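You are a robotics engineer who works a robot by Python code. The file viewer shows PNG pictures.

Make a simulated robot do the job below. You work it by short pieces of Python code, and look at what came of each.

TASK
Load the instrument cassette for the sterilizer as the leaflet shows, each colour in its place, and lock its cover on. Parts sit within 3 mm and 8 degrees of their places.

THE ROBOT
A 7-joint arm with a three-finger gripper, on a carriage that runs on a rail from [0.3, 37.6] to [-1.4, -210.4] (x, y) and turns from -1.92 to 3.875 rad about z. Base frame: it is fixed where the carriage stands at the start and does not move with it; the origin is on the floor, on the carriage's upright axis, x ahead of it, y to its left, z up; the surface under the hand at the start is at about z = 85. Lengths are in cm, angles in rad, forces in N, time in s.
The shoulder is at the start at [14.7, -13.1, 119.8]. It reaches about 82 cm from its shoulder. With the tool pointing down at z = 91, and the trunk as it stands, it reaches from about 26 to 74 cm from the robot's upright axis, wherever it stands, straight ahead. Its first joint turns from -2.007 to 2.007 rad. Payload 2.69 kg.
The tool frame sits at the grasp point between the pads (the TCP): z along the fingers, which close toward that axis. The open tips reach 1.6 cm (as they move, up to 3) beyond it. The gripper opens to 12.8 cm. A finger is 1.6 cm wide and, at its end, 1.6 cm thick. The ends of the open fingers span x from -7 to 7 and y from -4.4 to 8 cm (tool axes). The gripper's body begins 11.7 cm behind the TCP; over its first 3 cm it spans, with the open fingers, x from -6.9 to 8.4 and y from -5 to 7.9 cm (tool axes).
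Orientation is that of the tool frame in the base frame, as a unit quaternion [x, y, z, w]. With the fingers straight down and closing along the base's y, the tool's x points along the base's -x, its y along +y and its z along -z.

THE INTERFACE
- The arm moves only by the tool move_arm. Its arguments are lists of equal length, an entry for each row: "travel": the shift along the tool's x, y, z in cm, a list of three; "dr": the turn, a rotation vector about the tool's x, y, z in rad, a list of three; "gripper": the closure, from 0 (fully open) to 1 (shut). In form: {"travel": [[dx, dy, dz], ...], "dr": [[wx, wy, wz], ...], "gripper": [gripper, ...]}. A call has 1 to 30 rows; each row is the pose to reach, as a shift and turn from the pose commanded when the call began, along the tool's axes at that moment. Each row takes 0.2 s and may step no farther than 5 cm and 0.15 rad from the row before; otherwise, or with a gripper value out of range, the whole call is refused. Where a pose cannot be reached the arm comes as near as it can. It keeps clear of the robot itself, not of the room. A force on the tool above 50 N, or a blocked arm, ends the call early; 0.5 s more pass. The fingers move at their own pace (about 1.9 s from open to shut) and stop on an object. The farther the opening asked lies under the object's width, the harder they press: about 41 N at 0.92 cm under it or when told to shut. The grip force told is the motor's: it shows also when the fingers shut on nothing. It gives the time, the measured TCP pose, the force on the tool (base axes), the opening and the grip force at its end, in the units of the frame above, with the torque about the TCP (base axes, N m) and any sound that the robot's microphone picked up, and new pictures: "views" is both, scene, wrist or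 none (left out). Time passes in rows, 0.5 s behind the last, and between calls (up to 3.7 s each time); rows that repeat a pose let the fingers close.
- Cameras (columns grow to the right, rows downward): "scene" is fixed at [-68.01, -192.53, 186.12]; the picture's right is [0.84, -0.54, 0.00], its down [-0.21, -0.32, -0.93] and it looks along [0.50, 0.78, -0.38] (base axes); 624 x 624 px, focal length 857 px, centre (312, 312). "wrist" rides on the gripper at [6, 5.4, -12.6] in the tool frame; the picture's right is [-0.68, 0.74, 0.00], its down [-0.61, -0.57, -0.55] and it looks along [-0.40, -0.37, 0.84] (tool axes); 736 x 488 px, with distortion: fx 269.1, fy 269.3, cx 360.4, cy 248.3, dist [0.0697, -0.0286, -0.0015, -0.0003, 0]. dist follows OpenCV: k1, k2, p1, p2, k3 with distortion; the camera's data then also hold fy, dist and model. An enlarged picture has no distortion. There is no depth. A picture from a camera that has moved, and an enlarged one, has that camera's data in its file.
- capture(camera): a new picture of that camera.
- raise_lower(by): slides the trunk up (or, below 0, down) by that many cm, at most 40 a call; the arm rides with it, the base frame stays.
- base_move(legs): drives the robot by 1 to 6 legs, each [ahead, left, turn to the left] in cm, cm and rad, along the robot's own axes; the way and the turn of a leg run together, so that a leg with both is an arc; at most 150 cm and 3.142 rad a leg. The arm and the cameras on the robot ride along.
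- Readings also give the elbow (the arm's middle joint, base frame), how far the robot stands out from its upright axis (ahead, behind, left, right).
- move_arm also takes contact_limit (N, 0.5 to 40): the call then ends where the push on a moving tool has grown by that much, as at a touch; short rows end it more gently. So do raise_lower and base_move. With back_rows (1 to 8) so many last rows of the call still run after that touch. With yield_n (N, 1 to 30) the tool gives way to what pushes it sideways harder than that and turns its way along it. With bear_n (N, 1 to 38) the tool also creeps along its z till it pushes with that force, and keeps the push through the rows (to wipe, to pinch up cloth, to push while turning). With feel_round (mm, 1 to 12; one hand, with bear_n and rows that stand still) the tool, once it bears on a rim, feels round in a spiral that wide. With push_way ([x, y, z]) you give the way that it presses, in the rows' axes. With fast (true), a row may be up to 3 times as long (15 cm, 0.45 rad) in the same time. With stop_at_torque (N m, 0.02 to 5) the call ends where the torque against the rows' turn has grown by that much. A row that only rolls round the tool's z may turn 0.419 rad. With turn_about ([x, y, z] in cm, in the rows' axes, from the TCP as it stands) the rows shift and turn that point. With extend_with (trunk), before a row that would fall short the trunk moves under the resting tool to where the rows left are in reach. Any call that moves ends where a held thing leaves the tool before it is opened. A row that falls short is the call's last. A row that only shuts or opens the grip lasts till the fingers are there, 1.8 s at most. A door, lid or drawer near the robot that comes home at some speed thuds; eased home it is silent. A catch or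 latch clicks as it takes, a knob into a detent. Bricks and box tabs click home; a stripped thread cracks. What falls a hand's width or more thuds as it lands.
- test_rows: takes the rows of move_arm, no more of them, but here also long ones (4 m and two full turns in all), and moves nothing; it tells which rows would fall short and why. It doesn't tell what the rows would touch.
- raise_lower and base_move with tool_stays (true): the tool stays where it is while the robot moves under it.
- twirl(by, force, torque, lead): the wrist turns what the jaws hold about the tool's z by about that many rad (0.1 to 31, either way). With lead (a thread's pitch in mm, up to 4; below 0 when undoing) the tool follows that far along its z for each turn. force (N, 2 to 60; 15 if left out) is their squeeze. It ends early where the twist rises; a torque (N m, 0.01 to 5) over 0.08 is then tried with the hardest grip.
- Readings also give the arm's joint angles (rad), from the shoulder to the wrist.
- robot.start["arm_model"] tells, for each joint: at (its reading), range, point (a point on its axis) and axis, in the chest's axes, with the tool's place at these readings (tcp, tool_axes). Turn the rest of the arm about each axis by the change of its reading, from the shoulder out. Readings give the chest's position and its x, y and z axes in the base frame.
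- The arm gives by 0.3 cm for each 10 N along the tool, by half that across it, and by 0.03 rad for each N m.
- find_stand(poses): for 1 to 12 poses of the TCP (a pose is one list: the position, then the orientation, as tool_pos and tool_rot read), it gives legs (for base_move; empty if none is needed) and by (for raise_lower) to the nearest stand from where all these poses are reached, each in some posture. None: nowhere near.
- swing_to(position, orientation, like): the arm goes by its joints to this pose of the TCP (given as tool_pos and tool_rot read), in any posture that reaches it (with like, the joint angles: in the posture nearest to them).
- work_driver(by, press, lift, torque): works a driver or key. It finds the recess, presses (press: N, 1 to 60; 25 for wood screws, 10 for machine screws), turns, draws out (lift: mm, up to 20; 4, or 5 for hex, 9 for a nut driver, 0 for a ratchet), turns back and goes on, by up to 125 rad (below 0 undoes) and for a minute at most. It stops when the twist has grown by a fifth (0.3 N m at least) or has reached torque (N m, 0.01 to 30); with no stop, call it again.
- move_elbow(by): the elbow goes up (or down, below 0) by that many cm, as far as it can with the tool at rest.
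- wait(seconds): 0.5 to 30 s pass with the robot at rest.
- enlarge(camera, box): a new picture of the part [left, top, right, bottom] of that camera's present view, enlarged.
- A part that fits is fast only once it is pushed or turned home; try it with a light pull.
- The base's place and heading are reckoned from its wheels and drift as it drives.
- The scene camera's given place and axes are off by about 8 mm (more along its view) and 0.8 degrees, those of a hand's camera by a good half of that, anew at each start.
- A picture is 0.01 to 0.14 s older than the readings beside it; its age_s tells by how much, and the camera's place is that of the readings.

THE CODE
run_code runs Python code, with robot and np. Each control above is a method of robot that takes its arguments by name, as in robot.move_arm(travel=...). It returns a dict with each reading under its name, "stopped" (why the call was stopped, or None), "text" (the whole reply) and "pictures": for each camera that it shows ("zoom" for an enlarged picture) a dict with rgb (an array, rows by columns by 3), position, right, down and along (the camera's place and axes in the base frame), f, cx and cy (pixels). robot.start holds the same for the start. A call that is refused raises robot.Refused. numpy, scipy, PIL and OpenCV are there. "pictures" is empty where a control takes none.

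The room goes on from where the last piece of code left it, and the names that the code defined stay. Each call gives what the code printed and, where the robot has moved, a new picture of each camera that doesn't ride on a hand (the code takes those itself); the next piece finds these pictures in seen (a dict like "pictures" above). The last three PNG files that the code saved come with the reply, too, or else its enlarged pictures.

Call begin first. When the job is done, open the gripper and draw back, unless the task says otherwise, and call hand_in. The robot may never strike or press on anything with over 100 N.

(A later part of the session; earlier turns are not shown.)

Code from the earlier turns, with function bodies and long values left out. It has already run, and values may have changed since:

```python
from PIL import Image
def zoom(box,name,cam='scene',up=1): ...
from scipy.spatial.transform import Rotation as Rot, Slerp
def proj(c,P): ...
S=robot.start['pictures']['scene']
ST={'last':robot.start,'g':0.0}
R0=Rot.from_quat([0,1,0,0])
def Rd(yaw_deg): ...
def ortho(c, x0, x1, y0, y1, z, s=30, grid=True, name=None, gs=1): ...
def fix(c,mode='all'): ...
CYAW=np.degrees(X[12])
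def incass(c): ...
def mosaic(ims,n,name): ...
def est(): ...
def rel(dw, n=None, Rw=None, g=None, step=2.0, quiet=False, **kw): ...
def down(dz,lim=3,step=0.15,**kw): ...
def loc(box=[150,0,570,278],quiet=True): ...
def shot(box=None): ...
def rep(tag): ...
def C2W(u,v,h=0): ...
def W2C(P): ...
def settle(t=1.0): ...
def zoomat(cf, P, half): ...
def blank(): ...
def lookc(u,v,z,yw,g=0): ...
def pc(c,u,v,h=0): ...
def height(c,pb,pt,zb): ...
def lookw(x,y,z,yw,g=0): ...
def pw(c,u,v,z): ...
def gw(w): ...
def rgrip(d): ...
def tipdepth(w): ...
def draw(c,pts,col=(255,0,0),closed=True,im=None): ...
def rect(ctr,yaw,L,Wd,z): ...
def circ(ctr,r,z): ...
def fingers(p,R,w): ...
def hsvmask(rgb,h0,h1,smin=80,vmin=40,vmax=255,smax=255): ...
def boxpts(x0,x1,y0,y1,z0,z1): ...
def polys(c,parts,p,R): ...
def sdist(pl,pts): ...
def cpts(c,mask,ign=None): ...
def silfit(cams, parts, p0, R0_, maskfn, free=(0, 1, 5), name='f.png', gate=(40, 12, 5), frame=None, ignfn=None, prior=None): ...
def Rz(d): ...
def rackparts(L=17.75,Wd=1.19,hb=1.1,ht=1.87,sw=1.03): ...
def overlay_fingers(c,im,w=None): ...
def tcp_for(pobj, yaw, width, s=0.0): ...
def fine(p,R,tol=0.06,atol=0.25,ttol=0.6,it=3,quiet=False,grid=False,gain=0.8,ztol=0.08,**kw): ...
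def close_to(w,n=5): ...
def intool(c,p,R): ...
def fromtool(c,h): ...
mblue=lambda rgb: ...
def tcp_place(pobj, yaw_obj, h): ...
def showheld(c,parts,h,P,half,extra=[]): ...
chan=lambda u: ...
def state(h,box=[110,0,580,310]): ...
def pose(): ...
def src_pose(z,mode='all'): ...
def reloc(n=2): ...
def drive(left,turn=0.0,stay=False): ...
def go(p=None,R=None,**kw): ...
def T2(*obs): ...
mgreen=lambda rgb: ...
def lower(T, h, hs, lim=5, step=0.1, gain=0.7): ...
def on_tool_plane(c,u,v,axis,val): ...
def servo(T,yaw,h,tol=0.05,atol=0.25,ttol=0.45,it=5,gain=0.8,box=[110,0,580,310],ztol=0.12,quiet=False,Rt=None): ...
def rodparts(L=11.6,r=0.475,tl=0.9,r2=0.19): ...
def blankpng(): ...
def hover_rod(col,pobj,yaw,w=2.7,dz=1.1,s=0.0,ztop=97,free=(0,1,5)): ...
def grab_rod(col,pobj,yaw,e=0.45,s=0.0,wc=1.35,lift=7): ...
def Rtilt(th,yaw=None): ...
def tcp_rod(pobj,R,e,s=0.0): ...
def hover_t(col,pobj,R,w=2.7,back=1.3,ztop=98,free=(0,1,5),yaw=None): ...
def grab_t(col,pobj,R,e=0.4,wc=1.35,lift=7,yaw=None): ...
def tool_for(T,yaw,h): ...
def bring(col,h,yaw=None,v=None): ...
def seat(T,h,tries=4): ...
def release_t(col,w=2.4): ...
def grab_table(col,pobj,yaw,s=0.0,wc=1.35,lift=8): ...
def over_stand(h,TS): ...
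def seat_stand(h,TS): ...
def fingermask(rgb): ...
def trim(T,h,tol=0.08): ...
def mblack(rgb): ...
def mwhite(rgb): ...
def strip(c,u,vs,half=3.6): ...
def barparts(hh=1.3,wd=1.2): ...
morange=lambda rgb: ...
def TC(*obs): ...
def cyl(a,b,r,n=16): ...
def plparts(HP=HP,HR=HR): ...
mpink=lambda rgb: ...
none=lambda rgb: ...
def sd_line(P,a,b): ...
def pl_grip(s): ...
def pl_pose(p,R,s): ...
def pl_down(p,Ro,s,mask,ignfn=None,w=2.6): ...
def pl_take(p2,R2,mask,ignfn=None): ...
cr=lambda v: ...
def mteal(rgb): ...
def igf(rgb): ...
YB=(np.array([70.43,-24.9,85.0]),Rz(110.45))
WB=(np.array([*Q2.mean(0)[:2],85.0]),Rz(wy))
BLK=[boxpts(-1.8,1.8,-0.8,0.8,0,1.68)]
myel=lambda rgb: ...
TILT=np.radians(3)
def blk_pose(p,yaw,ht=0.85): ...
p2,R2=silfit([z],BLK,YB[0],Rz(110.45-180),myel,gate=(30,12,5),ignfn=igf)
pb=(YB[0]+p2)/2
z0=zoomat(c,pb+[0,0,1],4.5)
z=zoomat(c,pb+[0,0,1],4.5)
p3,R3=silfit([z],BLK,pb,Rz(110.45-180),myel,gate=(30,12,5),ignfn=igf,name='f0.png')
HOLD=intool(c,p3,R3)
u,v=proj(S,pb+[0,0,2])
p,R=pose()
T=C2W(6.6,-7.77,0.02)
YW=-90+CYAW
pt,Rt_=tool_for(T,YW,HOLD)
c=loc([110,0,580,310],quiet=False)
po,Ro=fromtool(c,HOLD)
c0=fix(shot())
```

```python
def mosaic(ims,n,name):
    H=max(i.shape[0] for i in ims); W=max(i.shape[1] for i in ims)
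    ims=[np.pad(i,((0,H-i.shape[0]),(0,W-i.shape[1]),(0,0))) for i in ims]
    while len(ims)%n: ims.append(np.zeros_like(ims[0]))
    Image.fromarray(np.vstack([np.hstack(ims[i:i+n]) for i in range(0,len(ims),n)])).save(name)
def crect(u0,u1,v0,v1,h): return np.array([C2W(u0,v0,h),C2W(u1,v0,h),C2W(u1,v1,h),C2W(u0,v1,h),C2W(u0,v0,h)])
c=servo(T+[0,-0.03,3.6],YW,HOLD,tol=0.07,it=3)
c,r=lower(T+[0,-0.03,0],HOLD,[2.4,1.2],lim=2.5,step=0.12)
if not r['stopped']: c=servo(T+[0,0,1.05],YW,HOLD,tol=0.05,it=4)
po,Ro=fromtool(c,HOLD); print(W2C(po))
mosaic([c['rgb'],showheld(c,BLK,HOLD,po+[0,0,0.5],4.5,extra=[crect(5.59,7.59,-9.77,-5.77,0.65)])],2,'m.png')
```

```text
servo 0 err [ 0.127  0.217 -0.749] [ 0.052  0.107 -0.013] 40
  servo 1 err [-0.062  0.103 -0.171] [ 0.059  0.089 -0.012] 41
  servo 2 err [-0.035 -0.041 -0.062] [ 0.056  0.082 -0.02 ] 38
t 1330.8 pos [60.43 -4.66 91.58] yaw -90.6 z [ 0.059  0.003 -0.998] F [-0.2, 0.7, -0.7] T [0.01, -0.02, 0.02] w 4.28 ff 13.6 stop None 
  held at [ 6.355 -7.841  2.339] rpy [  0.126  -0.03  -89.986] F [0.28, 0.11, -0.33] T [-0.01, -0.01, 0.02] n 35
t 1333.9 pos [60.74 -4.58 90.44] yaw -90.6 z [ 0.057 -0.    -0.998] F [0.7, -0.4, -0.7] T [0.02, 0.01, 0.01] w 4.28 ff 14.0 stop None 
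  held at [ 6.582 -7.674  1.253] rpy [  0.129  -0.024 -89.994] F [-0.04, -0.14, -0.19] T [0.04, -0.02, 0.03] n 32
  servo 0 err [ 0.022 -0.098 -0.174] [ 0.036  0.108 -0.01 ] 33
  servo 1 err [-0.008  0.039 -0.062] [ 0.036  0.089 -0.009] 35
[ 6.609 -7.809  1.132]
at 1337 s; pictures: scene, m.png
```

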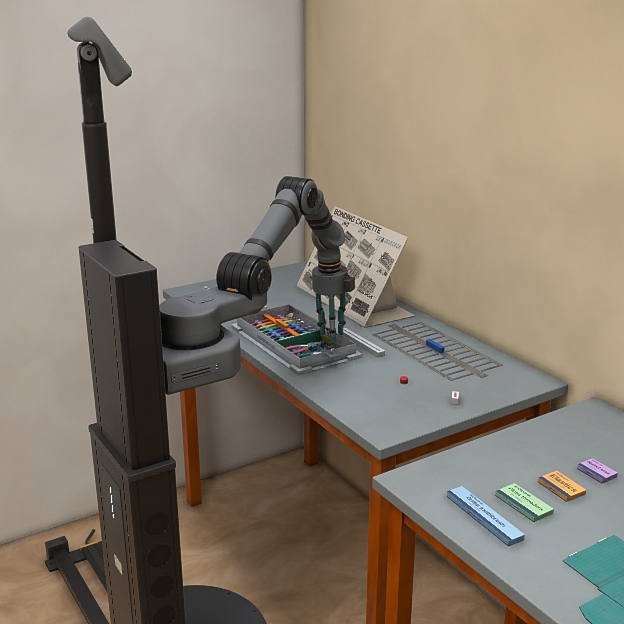

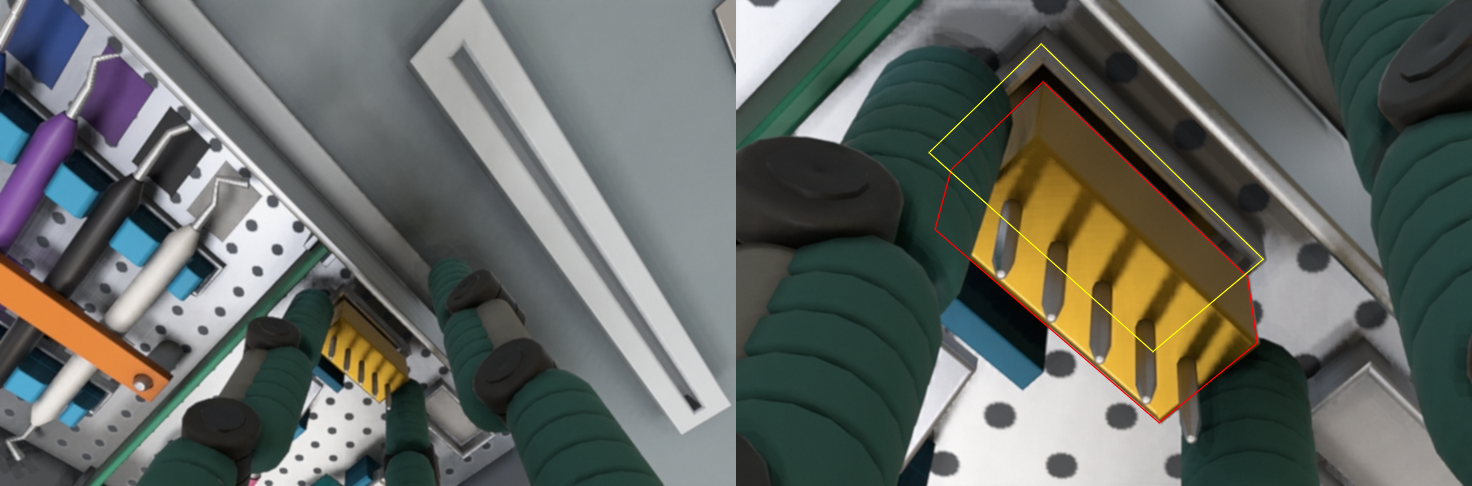

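```python
c,r=lower(T,HOLD,[0.45,-0.3],lim=3,step=0.05)
po,Ro=fromtool(c,HOLD); print(W2C(po))
mosaic([c['rgb'],showheld(c,BLK,HOLD,po+[0,0,0.5],4.5,extra=[crect(5.59,7.59,-9.77,-5.77,0.65)])],2,'m.png')
```

```text
t 1340.6 pos [60.89 -4.69 89.8 ] yaw -90.6 z [ 0.059  0.003 -0.998] F [0.0, 1.2, 0.5] T [0.0, 0.02, 0.02] w 4.28 ff 13.9 stop stopped in row 14: the force on the tool changed by as much as was asked; the commanded pose now lies on the row's line, as far along as the tool got 
  held at [ 6.63  -7.852  0.57 ] rpy [  0.114   0.007 -90.009] F [0.08, 0.06, 0.16] T [0.0, 0.03, 0.02] n 32
[ 6.63  -7.852  0.57 ]
at 1341 s; pictures: scene, m.png
```

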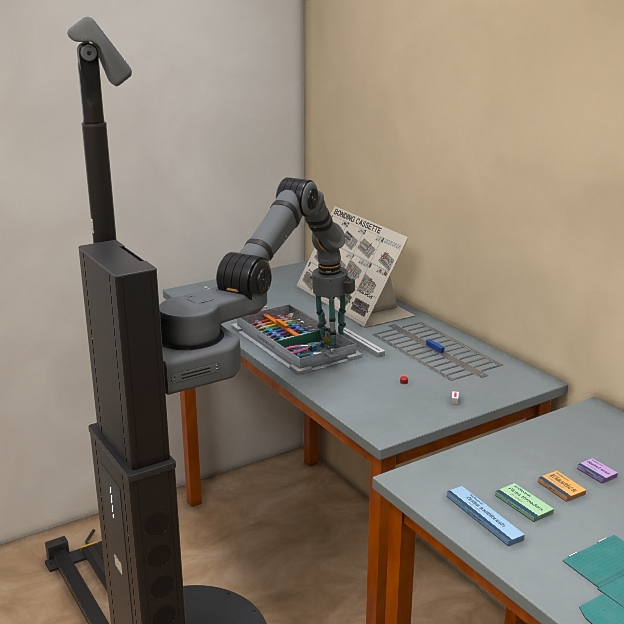

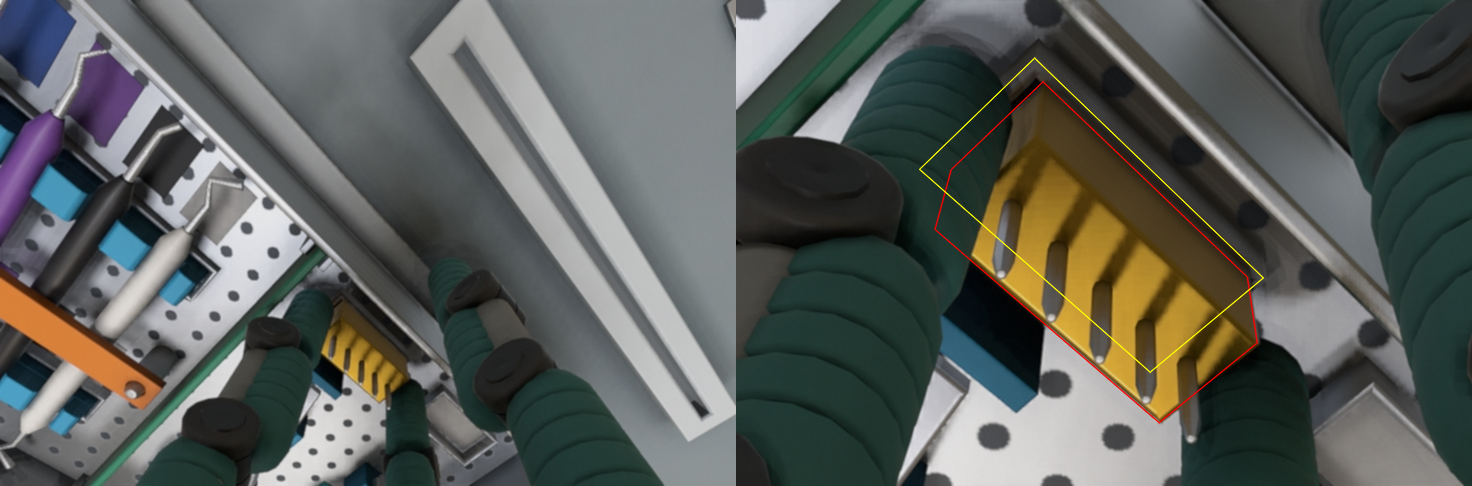

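```python
rel([-0.03,0.07,0.0],n=2,quiet=True); c=state(HOLD)
c,r=lower(T,HOLD,[0.25,-0.3],lim=4,step=0.05)
po,Ro=fromtool(c,HOLD); print(W2C(po))
mosaic([c['rgb'],showheld(c,BLK,HOLD,po+[0,0,0.5],4.5,extra=[crect(5.59,7.59,-9.77,-5.77,0.65)])],2,'m.png')
```

```text
held at [ 6.55  -7.795  0.464] rpy [  0.121  -0.02  -89.981] F [0.03, -0.11, -0.45] T [0.0, -0.01, 0.0] n 31
t 1343.8 pos [60.86 -4.64 89.46] yaw -90.8 z [ 0.054  0.002 -0.999] F [-1.5, 0.4, -0.3] T [0.01, 0.03, 0.0] w 4.28 ff 14.0 stop None 
  held at [ 6.6   -7.811  0.37 ] rpy [  0.062   0.108 -90.027] F [-1.32, 0.62, -0.28] T [0.03, 0.02, -0.01] n 28
t 1347.4 pos [60.69 -4.63 89.11] yaw -90.6 z [ 0.058  0.001 -0.998] F [1.5, -0.5, 0.8] T [0.0, -0.05, 0.03] w 4.28 ff 13.7 stop stopped in row 11: the force on the tool changed by as much as was asked; the commanded pose now lies on the row's line, as far along as the tool got 
  held at [ 6.536 -7.751  0.034] rpy [  0.108  -0.028 -89.978] F [0.31, -0.18, 0.34] T [0.0, 0.02, 0.04] n 30
[ 6.536 -7.751  0.034]
at 1348 s; pictures: scene, m.png
```

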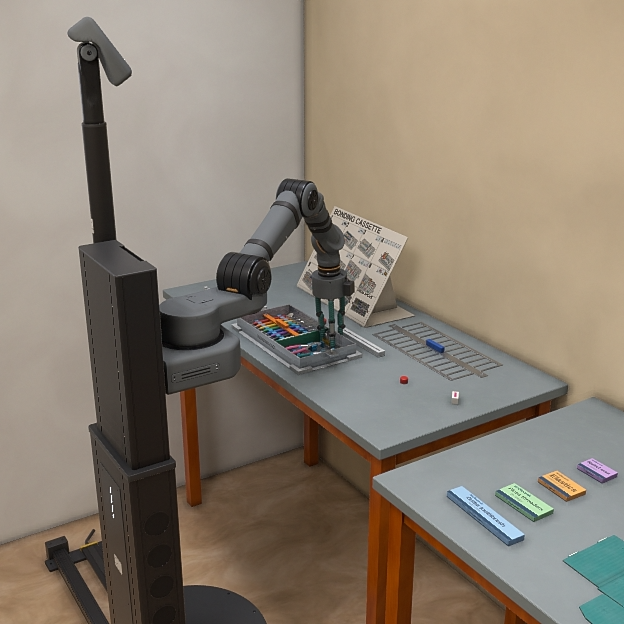

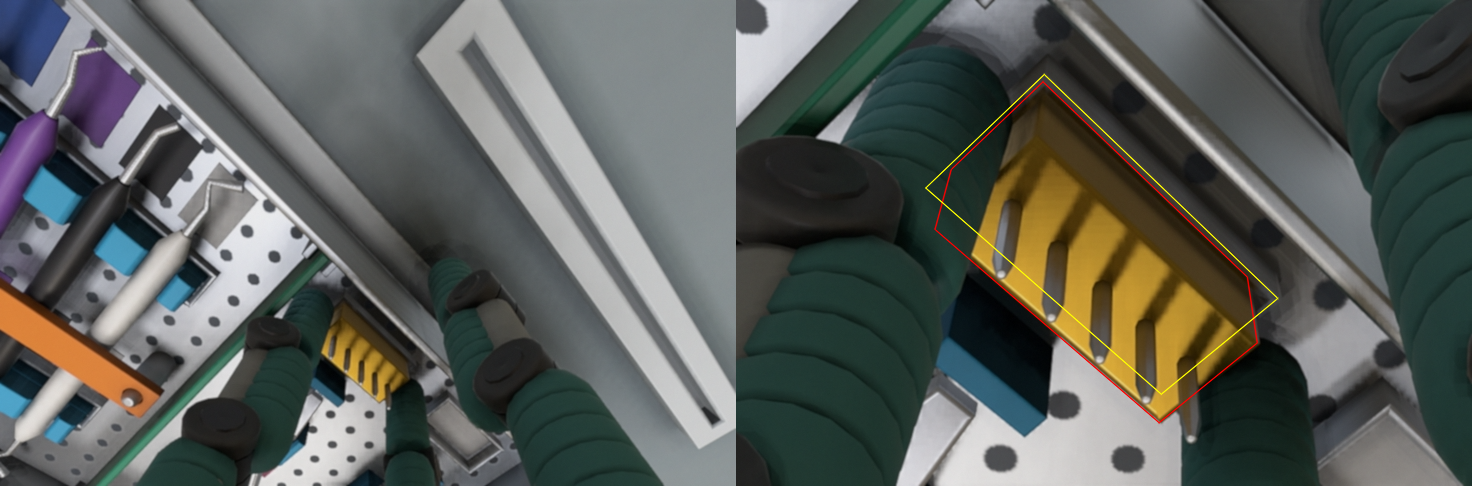

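```python
close_to(4.62,5); settle(0.5); print(ST['last'].get('mean force'))
r=rel([0,0,1.1],step=0.1,contact_limit=2.5)
if not r['stopped']:
    r=rel([0,-0.12,1.0],step=0.15,contact_limit=2.5)
if not r['stopped']:
    r=rel([0,0,4.5],step=0.4,contact_limit=3)
settle(0.8); c=loc([110,0,580,310])
mosaic([c['rgb'],showheld(c,BLK,intool(c,T,Rz(YW)),T+[0,0,0.5],4.5,extra=[crect(5.59,7.59,-9.77,-5.77,0.65)])],2,'m.png')
```

```text
t 1349.7 pos [60.68 -4.62 89.11] yaw -90.6 z [ 0.058  0.001 -0.998] F [-1.2, 0.3, 0.2] T [0.0, 0.0, 0.01] w 4.67 ff 0.1 stop None 
[-0.01, 0.05, 0.05]
t 1353.1 pos [60.77 -4.48 90.4 ] yaw -90.6 z [ 0.059 -0.    -0.998] F [1.0, 1.4, -0.5] T [-0.03, 0.0, 0.01] w 4.67 ff 0.1 stop None 
t 1354.9 pos [60.79 -4.74 91.07] yaw -90.6 z [ 0.057 -0.    -0.998] F [0.4, -0.9, 0.6] T [0.0, -0.04, -0.02] w 4.67 ff 0.1 stop None 
t 1357.7 pos [60.6  -4.71 95.84] yaw -90.6 z [ 0.059 -0.    -0.998] F [1.0, 0.0, 0.4] T [0.01, -0.02, -0.01] w 4.67 ff 0.1 stop None
at 1359 s; pictures: scene, m.png
```

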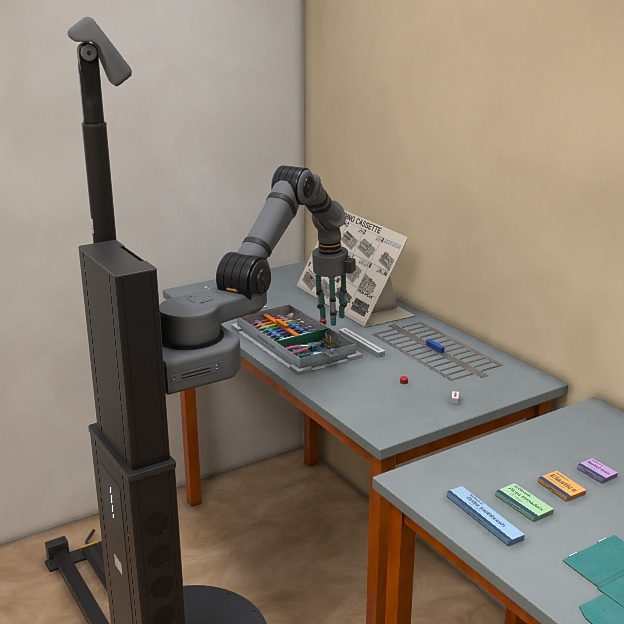

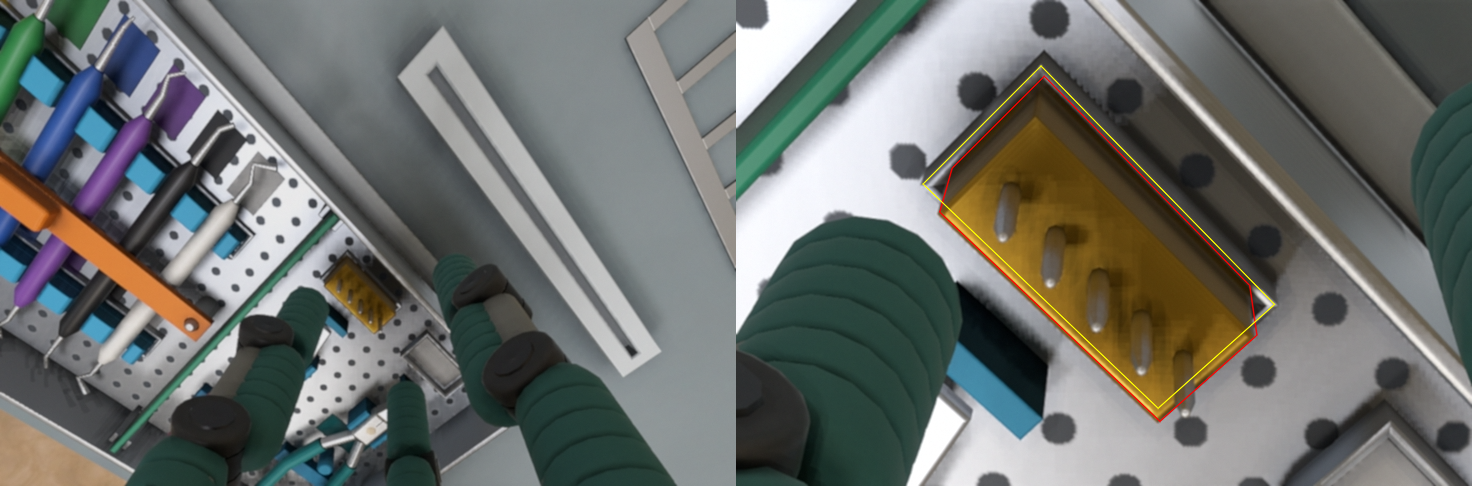

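```python
STR=[boxpts(-1.3,1.3,-0.3,0.3,1.62,1.65)]; WBK=[boxpts(-1.8,1.8,-0.8,0.8,0,1.62)]
mmag=lambda rgb:hsvmask(rgb,158,177,90,60)
p,R=pose(); go([p[0],p[1],98],R,quiet=True)
pt,Rt_=blk_pose(WB[0],46.0); print(pt)
go([pt[0],pt[1],97],Rt_,g=gw(5.4),quiet=True); settle(0.5)
go(pt+[0,0,2.0],Rt_,step=0.8,contact_limit=3); fine(pt+[0,0,2.0],Rt_,tol=0.1,it=2)
c=fix(shot()); z=zoomat(c,WB[0]+[0,0,1],4.5)
p2,R2=silfit([z],STR,WB[0],Rz(46.0),mmag,gate=(30,12,5),ignfn=igf)
mosaic([overlay_fingers(c,c['rgb'].copy()),showheld(c,WBK,intool(c,p2,R2),p2+[0,0,1],4.5)],2,'a.png'); print(ST['last']['joint angles'])
```

```text
[ 66.561 -49.208  88.944]
t 1366.9 pos [ 66.92 -49.28  91.01] yaw 45.9 z [-0.035  0.037 -0.999] F [-0.2, 0.0, -0.1] T [0.0, 0.05, 0.01] w 5.37 ff 0.0 stop None 
  fine 0 err [-0.199  0.158 -0.072] [-0.018  0.133  0.05 ] 
  fine 1 err [ 0.029 -0.066  0.136] [-0.029  0.083  0.043] 
  fine 2 err [-0.134  0.104  0.063] [-0.019  0.105  0.05 ] 
fit [ 67.508 -50.146  85.   ] rpy [ 0.     0.    46.198] n [191] med|e| 0.21 bias -0.69
[0.475, -0.187, 1.213, 0.848, -0.346, 1.328, -1.485]
at 1371 s; pictures: scene, f.png, a.png
```

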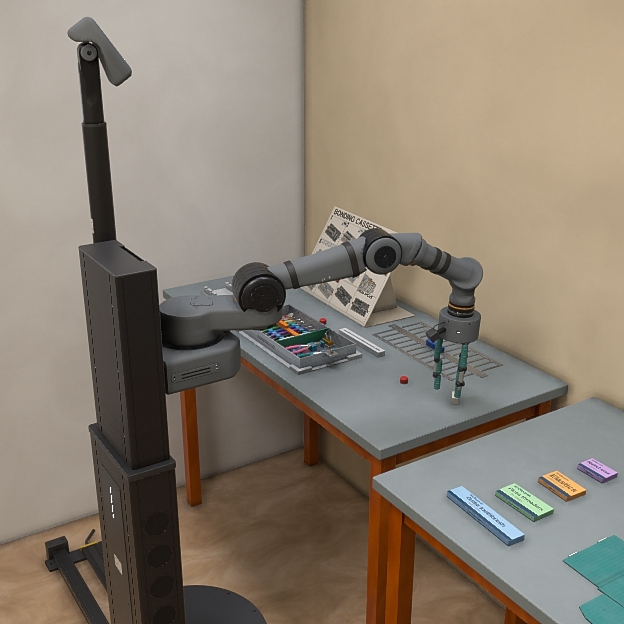

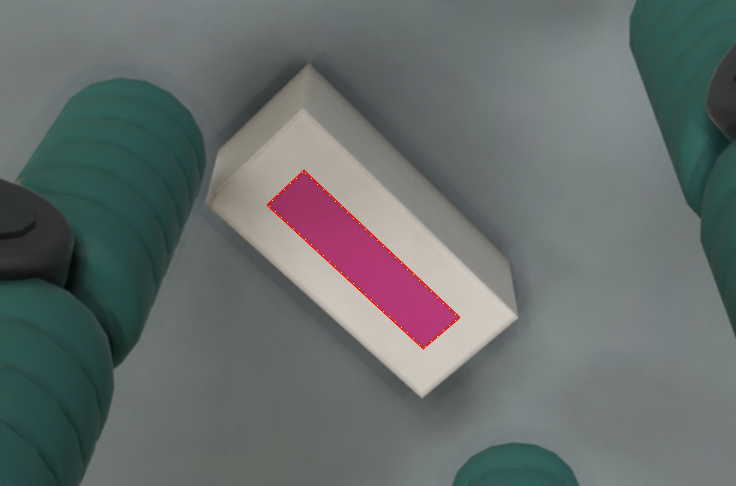

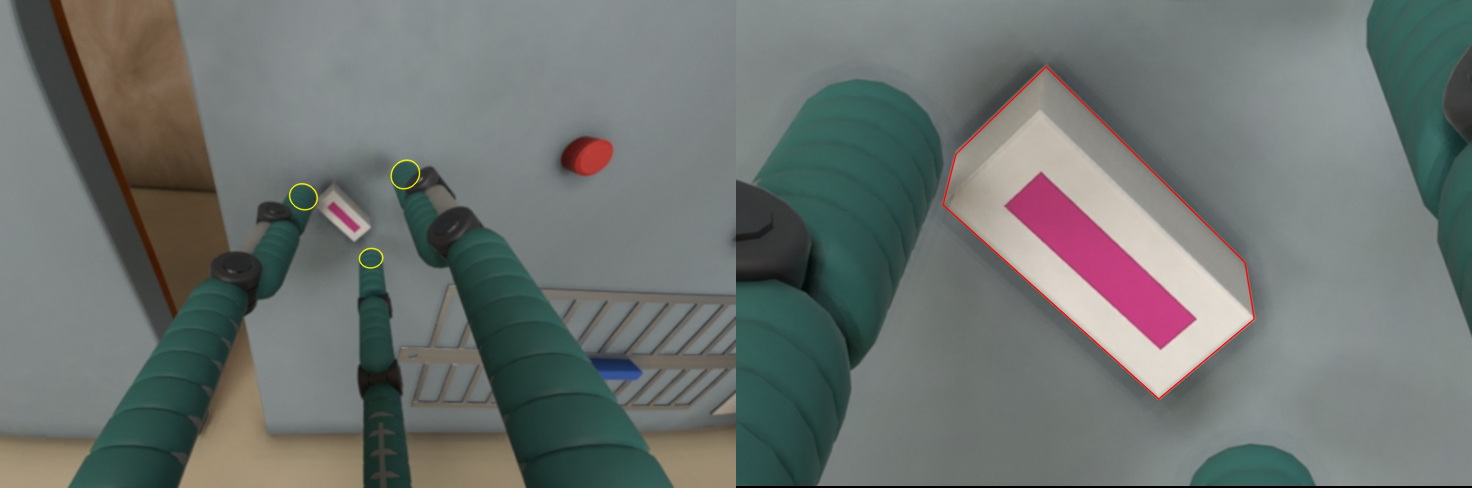

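```python
pb=(WB[0]+p2)/2
pt,Rt_=blk_pose(pb,46.1,ht=0.88)
r=go(pt,Rt_,step=0.2,contact_limit=3); fine(pt,Rt_,tol=0.08,it=4,contact_limit=3)
if not r['stopped']:
    close_to(3.95,6); settle(0.8)
    c=fix(shot()); z=zoomat(c,pb+[0,0,1],4.5)
    p3,R3=silfit([z],STR,pb,Rz(46.1),mmag,gate=(30,12,5),ignfn=igf,name='f0.png'); HOLD=intool(c,p3,R3); print(HOLD[0],(R0*HOLD[1]).as_euler('xyz',degrees=True))
    rel([0,0,1.0],step=0.2,contact_limit=6); settle(0.8); c=fix(shot())
    Image.fromarray(showheld(c,WBK+STR,HOLD,fromtool(c,HOLD)[0]+[0,0,1],4.5)).save('m.png')
    u,v=proj(S,pb+[0,0,2]); zoom([float(u-26),float(v-30),float(u+26),float(v+22)],'s.png',up=1.2)
```

```text
t 1373.3 pos [ 66.68 -49.22  88.81] yaw 45.9 z [-0.041  0.03  -0.999] F [-0.1, 0.4, -0.3] T [-0.01, -0.05, -0.03] w 5.37 ff 0.2 stop None 
  fine 0 err [-0.072  0.031  0.029] [ 0.365 -0.181  0.176] 
t 1376.3 pos [ 66.7  -49.23  88.82] yaw 45.9 z [-0.041  0.03  -0.999] F [0.3, 0.4, -0.5] T [-0.01, -0.01, 0.01] w 4.22 ff 12.6 stop None 
fit [ 67.412 -50.06   85.   ] rpy [ 0.     0.    46.431] n [192] med|e| 0.19 bias -0.71
[ 0.005 -1.336  3.879] [-2.882 -0.364  0.526]
t 1378.5 pos [ 66.79 -49.13  90.1 ] yaw 45.9 z [-0.041  0.03  -0.999] F [-0.1, 0.7, -0.5] T [0.01, 0.01, 0.0] w 4.22 ff 12.1 stop None
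at 1379 s; pictures: scene, f0.png, m.png, s.png
```

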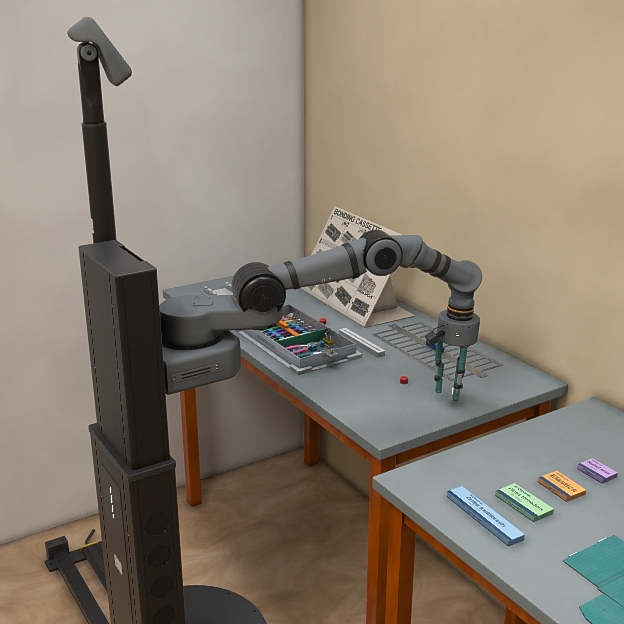

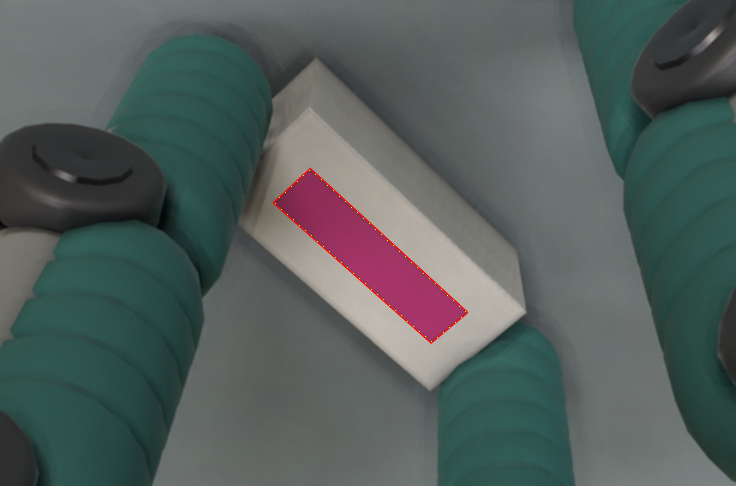

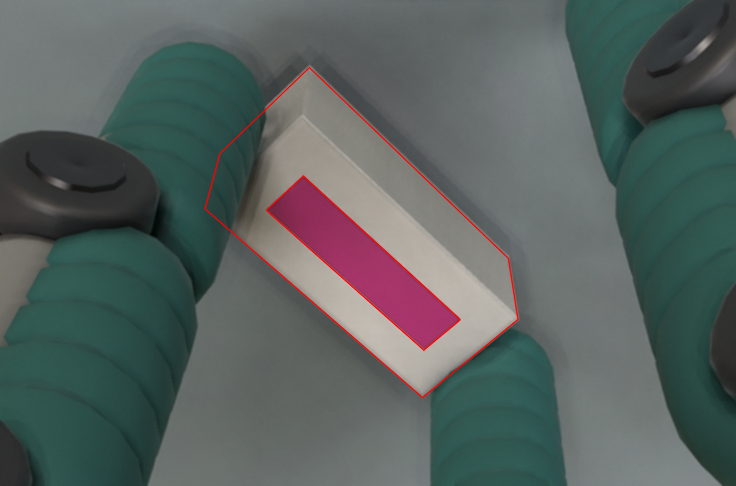

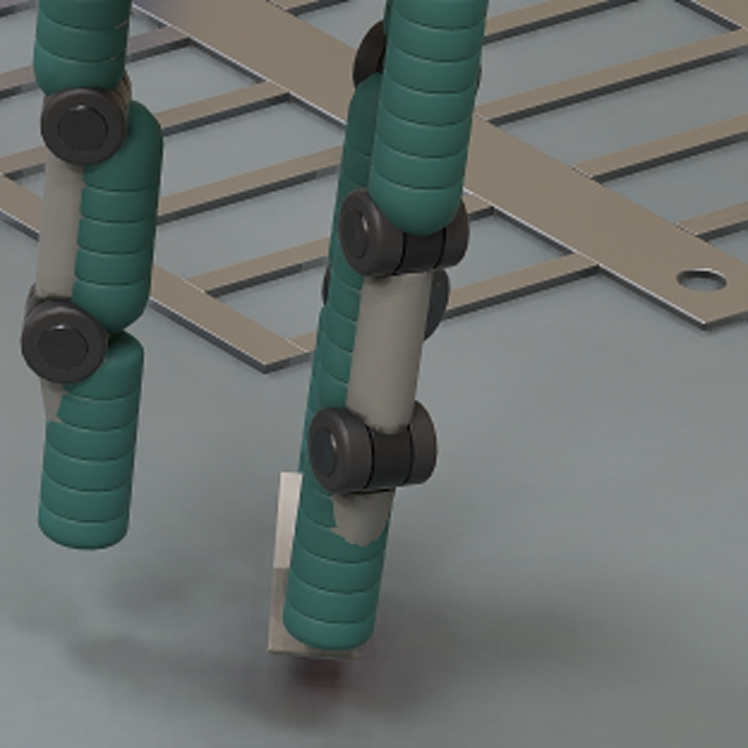

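```python
p,R=pose(); go([p[0],p[1],96],R,step=1.2,quiet=True)
T=C2W(6.58,-13.965,0.02); YW=-90+CYAW
pt,Rt_=tool_for(T,YW,HOLD); print(pt)
go([pt[0],pt[1],96],Rt_,step=2,quiet=True); go(pt+[0,0,4.4],Rt_,step=0.6,contact_limit=3)
c=servo(T+[0,0,4.0],YW,HOLD,tol=0.08,it=3)
c,r=lower(T,HOLD,[2.4,1.2],lim=2.5,step=0.12)
if not r['stopped']: c=servo(T+[0,0,1.0],YW,HOLD,tol=0.04,it=4)
po,Ro=fromtool(c,HOLD); print(W2C(po))
mosaic([c['rgb'],showheld(c,WBK+STR,HOLD,po+[0,0,0.5],4.5,extra=[crect(5.59,7.59,-15.96,-11.96,0.65)])],2,'m.png')
```

```text
[ 60.456 -10.822  89.264]
t 1386.8 pos [ 60.6  -10.94  93.55] yaw -90.6 z [ 0.047  0.01  -0.999] F [-0.6, -0.3, -1.0] T [0.02, 0.0, -0.03] w 4.22 ff 12.3 stop None 
  servo 0 err [-0.096  0.117 -0.238] [-0.185 -0.197 -0.21 ] 46
  servo 1 err [-0.012  0.066 -0.032] [-0.229 -0.212 -0.195] 46
t 1392.8 pos [ 60.64 -10.79  91.69] yaw -90.6 z [ 0.047  0.01  -0.999] F [0.8, 0.5, 0.2] T [-0.05, 0.01, -0.03] w 4.22 ff 11.9 stop None 
  held at [  6.684 -13.915   2.508] rpy [ -0.202   0.18  -89.796] F [0.11, -0.03, -0.08] T [0.03, -0.02, 0.0] n 51
t 1396.1 pos [ 60.45 -10.8   90.54] yaw -90.6 z [ 0.048  0.008 -0.999] F [0.3, -0.6, -0.7] T [0.01, -0.01, -0.03] w 4.22 ff 11.6 stop None 
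  held at [  6.574 -13.988   1.257] rpy [ -0.188   0.187 -89.807] F [-0.02, -0.03, 0.08] T [-0.02, 0.03, 0.01] n 50
  servo 0 err [ 0.009  0.021 -0.235] [-0.181 -0.188 -0.205] 52
  servo 1 err [0.02  0.03  0.023] [-0.214 -0.166 -0.197] 50
[  6.56  -13.995   0.997]
at 1399 s; pictures: scene, m.png
```

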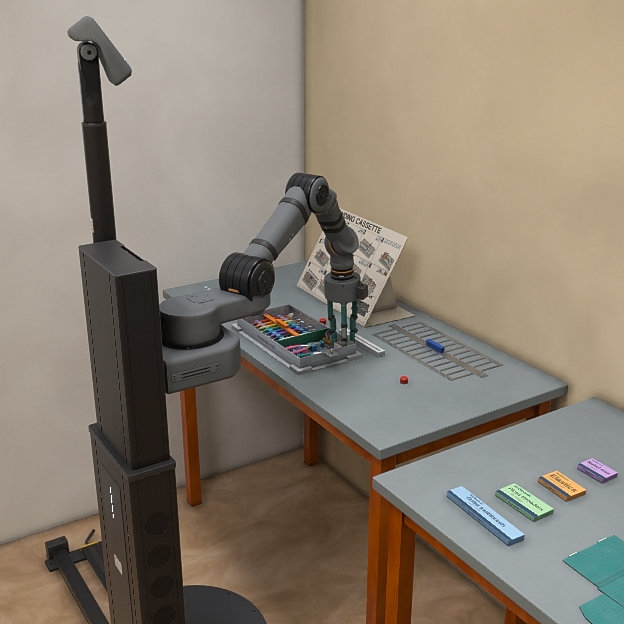

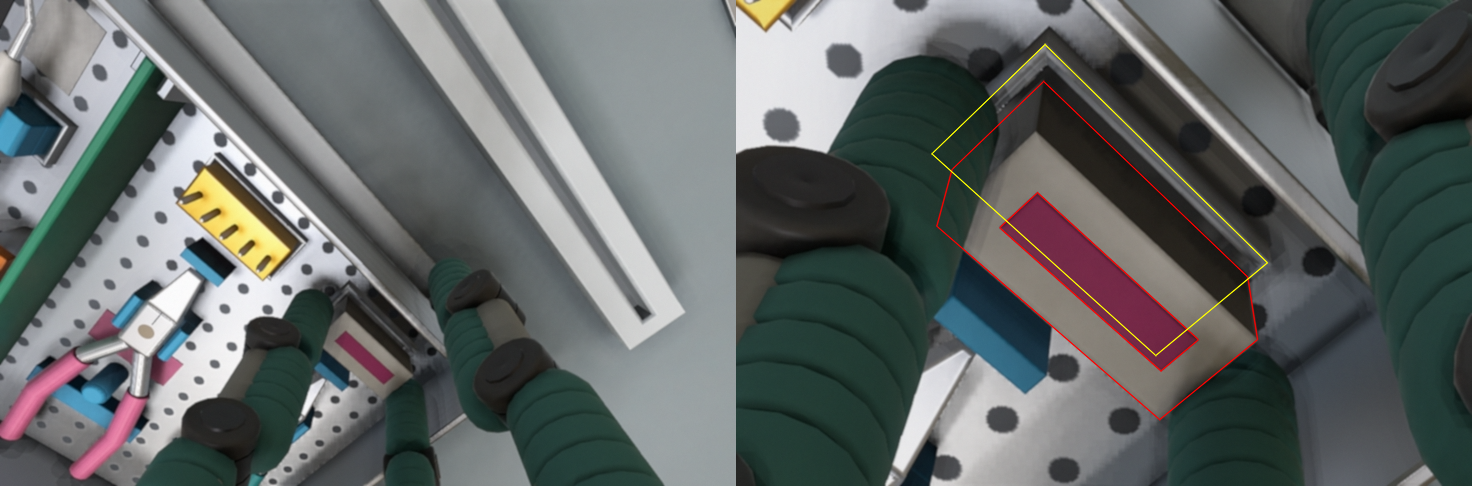

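```python
c,r=lower(T,HOLD,[0.45,-0.3],lim=4,step=0.05)
po,Ro=fromtool(c,HOLD); print(W2C(po))
mosaic([c['rgb'],showheld(c,WBK+STR,HOLD,po+[0,0,0.5],4.5,extra=[crect(5.59,7.59,-15.96,-11.96,0.65)])],2,'m.png')
```

```text
t 1402.0 pos [ 60.47 -10.83  89.51] yaw -90.8 z [ 0.047  0.01  -0.999] F [-0.9, -1.4, -0.2] T [-0.05, 0.03, 0.0] w 4.22 ff 12.1 stop None 
  held at [  6.601 -13.974   0.42 ] rpy [ -0.278   0.073 -89.825] F [-1.67, -1.69, 0.33] T [-0.09, 0.04, -0.01] n 45
t 1405.8 pos [ 60.43 -10.75  89.25] yaw -90.8 z [ 0.047  0.01  -0.999] F [0.0, 0.7, 1.4] T [-0.06, 0.0, 0.01] w 4.22 ff 12.1 stop stopped in row 12: the force on the tool changed by as much as was asked; the commanded pose now lies on the row's line, as far along as the tool got 
  held at [  6.548 -13.988   0.093] rpy [ -0.184   0.217 -89.798] F [0.36, 0.18, 0.65] T [-0.04, 0.0, 0.01] n 45
[  6.548 -13.988   0.093]
at 1407 s; pictures: scene, m.png
```

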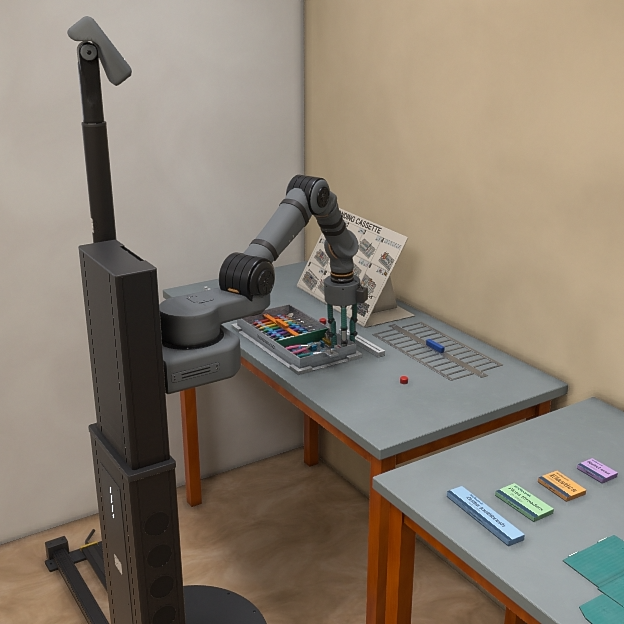

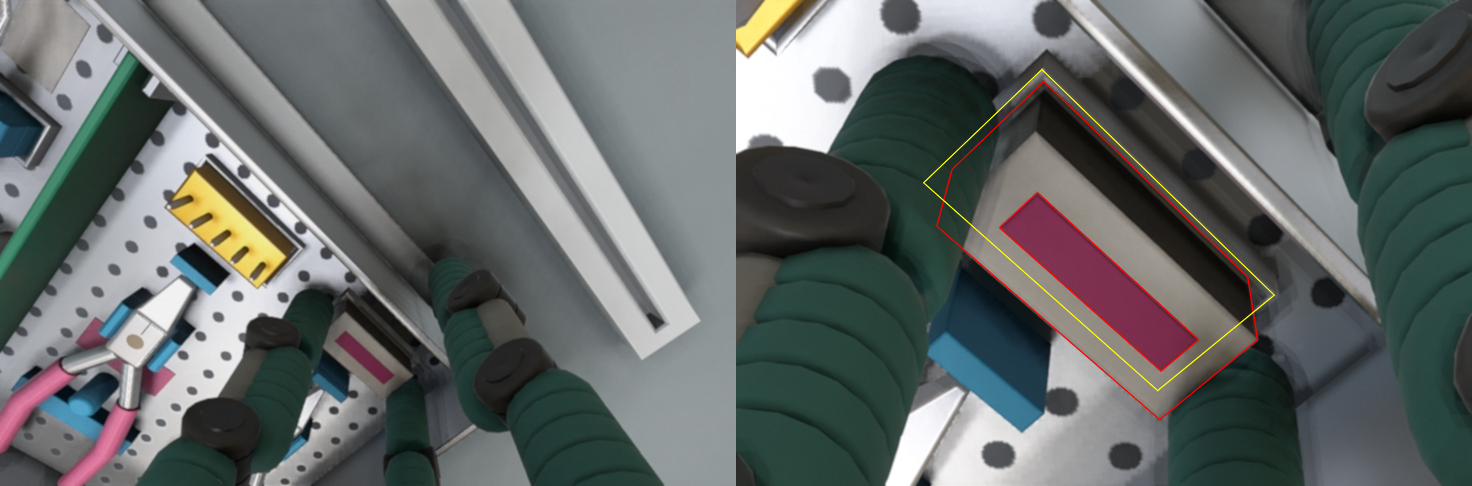

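```python
close_to(4.7,5); settle(0.5); print(ST['last'].get('mean force'))
r=rel([0,0,1.1],step=0.1,contact_limit=2.5)
if not r['stopped']: r=rel([0,0,5.5],step=0.4,contact_limit=3)
if not r['stopped']:
    ca=lookc(-2,-11,99,42.6); za=zoomat(ca,C2W(6.6,-11,1.6),6)
    cb=lookc(2,-18,98,132.6); zb=zoomat(cb,C2W(6.6,-13.9,1.6),4)
    pW,RW=silfit([za,zb],STR,T,Rz(YW),mmag,free=(0,1,2,5),gate=(30,12,5),ignfn=igf); print(W2C(pW))
    ortho(incass(cb),-10,10,-22,-2,1.65,s=45,name='o.png')
```

```text
t 1408.3 pos [ 60.59 -10.78  89.09] yaw -90.8 z [ 0.047  0.01  -0.999] F [0.4, 0.9, 0.1] T [-0.03, 0.01, -0.01] w 4.76 ff 0.2 stop None 
[-0.14, -0.08, 0.13]
t 1411.4 pos [ 60.46 -10.83  90.36] yaw -90.8 z [ 0.047  0.01  -0.999] F [-0.6, 1.0, 0.4] T [0.05, 0.01, 0.04] w 4.68 ff 0.0 stop None 
t 1414.7 pos [ 60.49 -10.77  95.83] yaw -90.8 z [ 0.047  0.01  -0.999] F [-0.3, -0.1, 0.7] T [0.0, 0.02, 0.0] w 4.68 ff 0.1 stop None 
loc n 43 corr [-0.012 -0.005 -0.012] [ 0.019  0.011 -0.034]
loc n 64 corr [0.019 0.044 0.061] [ 0.04   0.024 -0.006]
fit [ 59.325 -10.781  85.491] rpy [  0.      0.    -90.689] n [194, 322] med|e| 0.26 bias -1.02
[  6.588 -13.975   0.188]
at 1425 s; pictures: scene, f.png, o.png
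```

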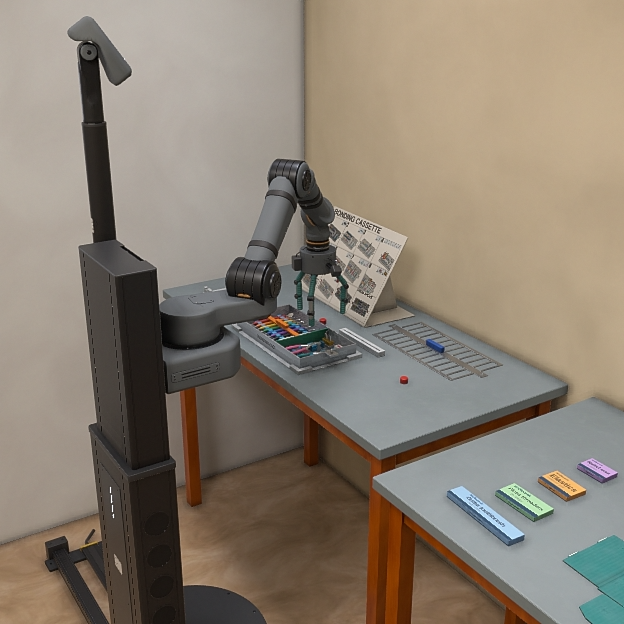

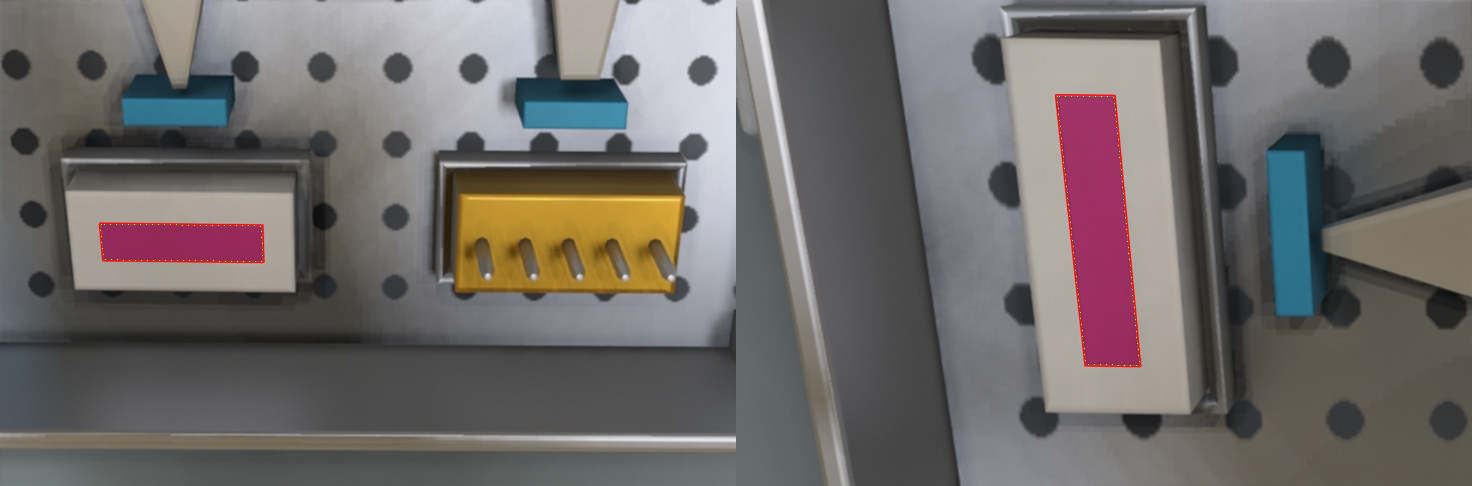

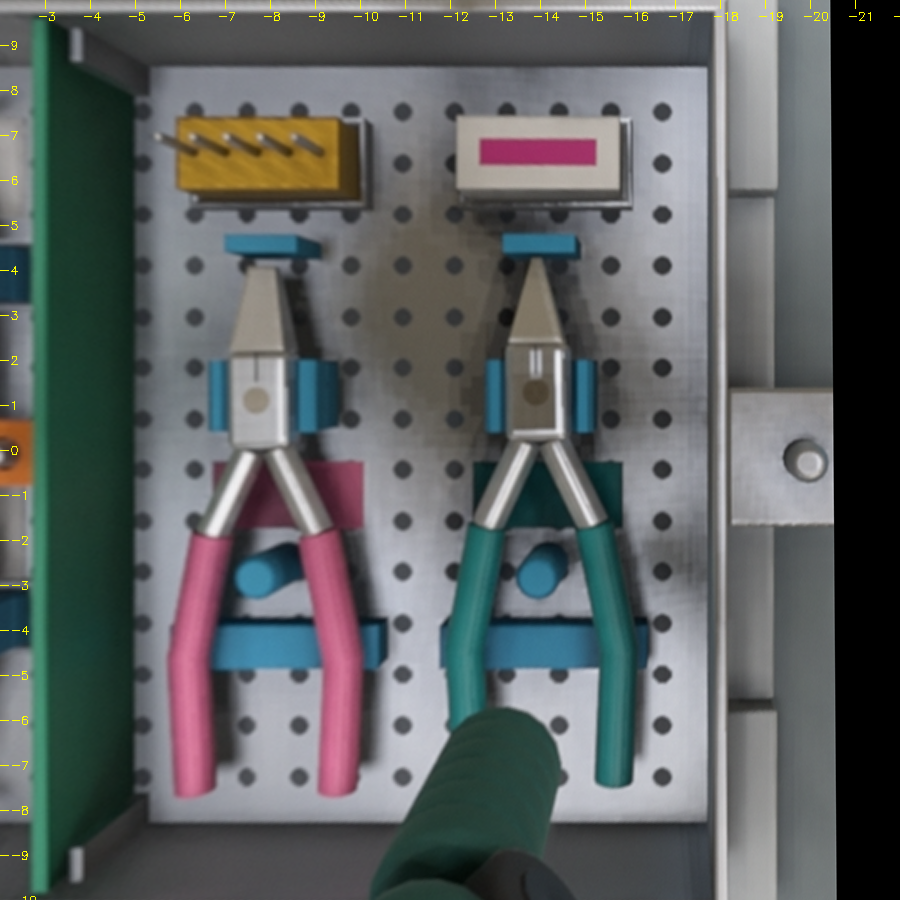

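```python
cc=lookc(3,-1,99,-47.4); zc=zoomat(cc,C2W(6.6,-11,1.6),6)
pW,RW=silfit([zb,zc],STR,T,Rz(YW),mmag,free=(0,1,2,5),gate=(30,12,5),ignfn=igf); print(W2C(pW))
cd=lookc(-4,7,100,42.6)
ortho(incass(cd),-11,11,-6,22,2.0,s=40,name='o.png')
zp=zoomat(cd,C2W(0,19.6,4.3),2.5)
ce=lookc(-3,17,98,42.6); zq=zoomat(ce,C2W(0,19.6,4.3),2.5)
mosaic([zp['rgb'],zq['rgb']],2,'m.png')
```

```text
WARNING short by 1.2076164894061 joints allow a turn about the tool's z of: [5.934, 0.0]
trunk travel left (down, up): [-81.8, 17.2]
robot x, y, heading: [-0.04, -28.35, -0.011]
stands out: [64.7, 21.8, 86.9, 203.1]
chest position: [-0.17, -28.27, 120.34]
chest axes: [[1.0, -0.0085, 0.0], [0.0085, 1.0, 0.0003], [0.0, -0.0003, 1.0]]
loc n 66 corr [-0.043 -0.008  0.022] [-0.004  0.046  0.005]
fit [ 59.329 -10.775  85.469] rpy [  0.      0.    -90.703] n [322, 188] med|e| 0.25 bias -1.04
[  6.592 -13.969   0.167]
loc n 54 corr [ 0.041  0.001 -0.009] [-0.047 -0.049  0.034]
WARNING short by 4.8371496007481145 ow a turn about the tool's z of: [3.665, -2.269]
trunk travel left (down, up): [-81.8, 17.2]
robot x, y, heading: [-0.04, -28.35, -0.011]
stands out: [65.9, 21.9, 86.9, 203.1]
chest position: [-0.21, -28.24, 119.65]
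chest axes: [[1.0, -0.0085, 0.0001], [0.0085, 1.0, -0.0003], [-0.0001, 0.0003, 1.0]]
loc n 24 corr [-0.023 -0.038  0.019] [ 0.028  0.028 -0.017]
at 1436 s; pictures: scene, f.png, o.png, m.png
```

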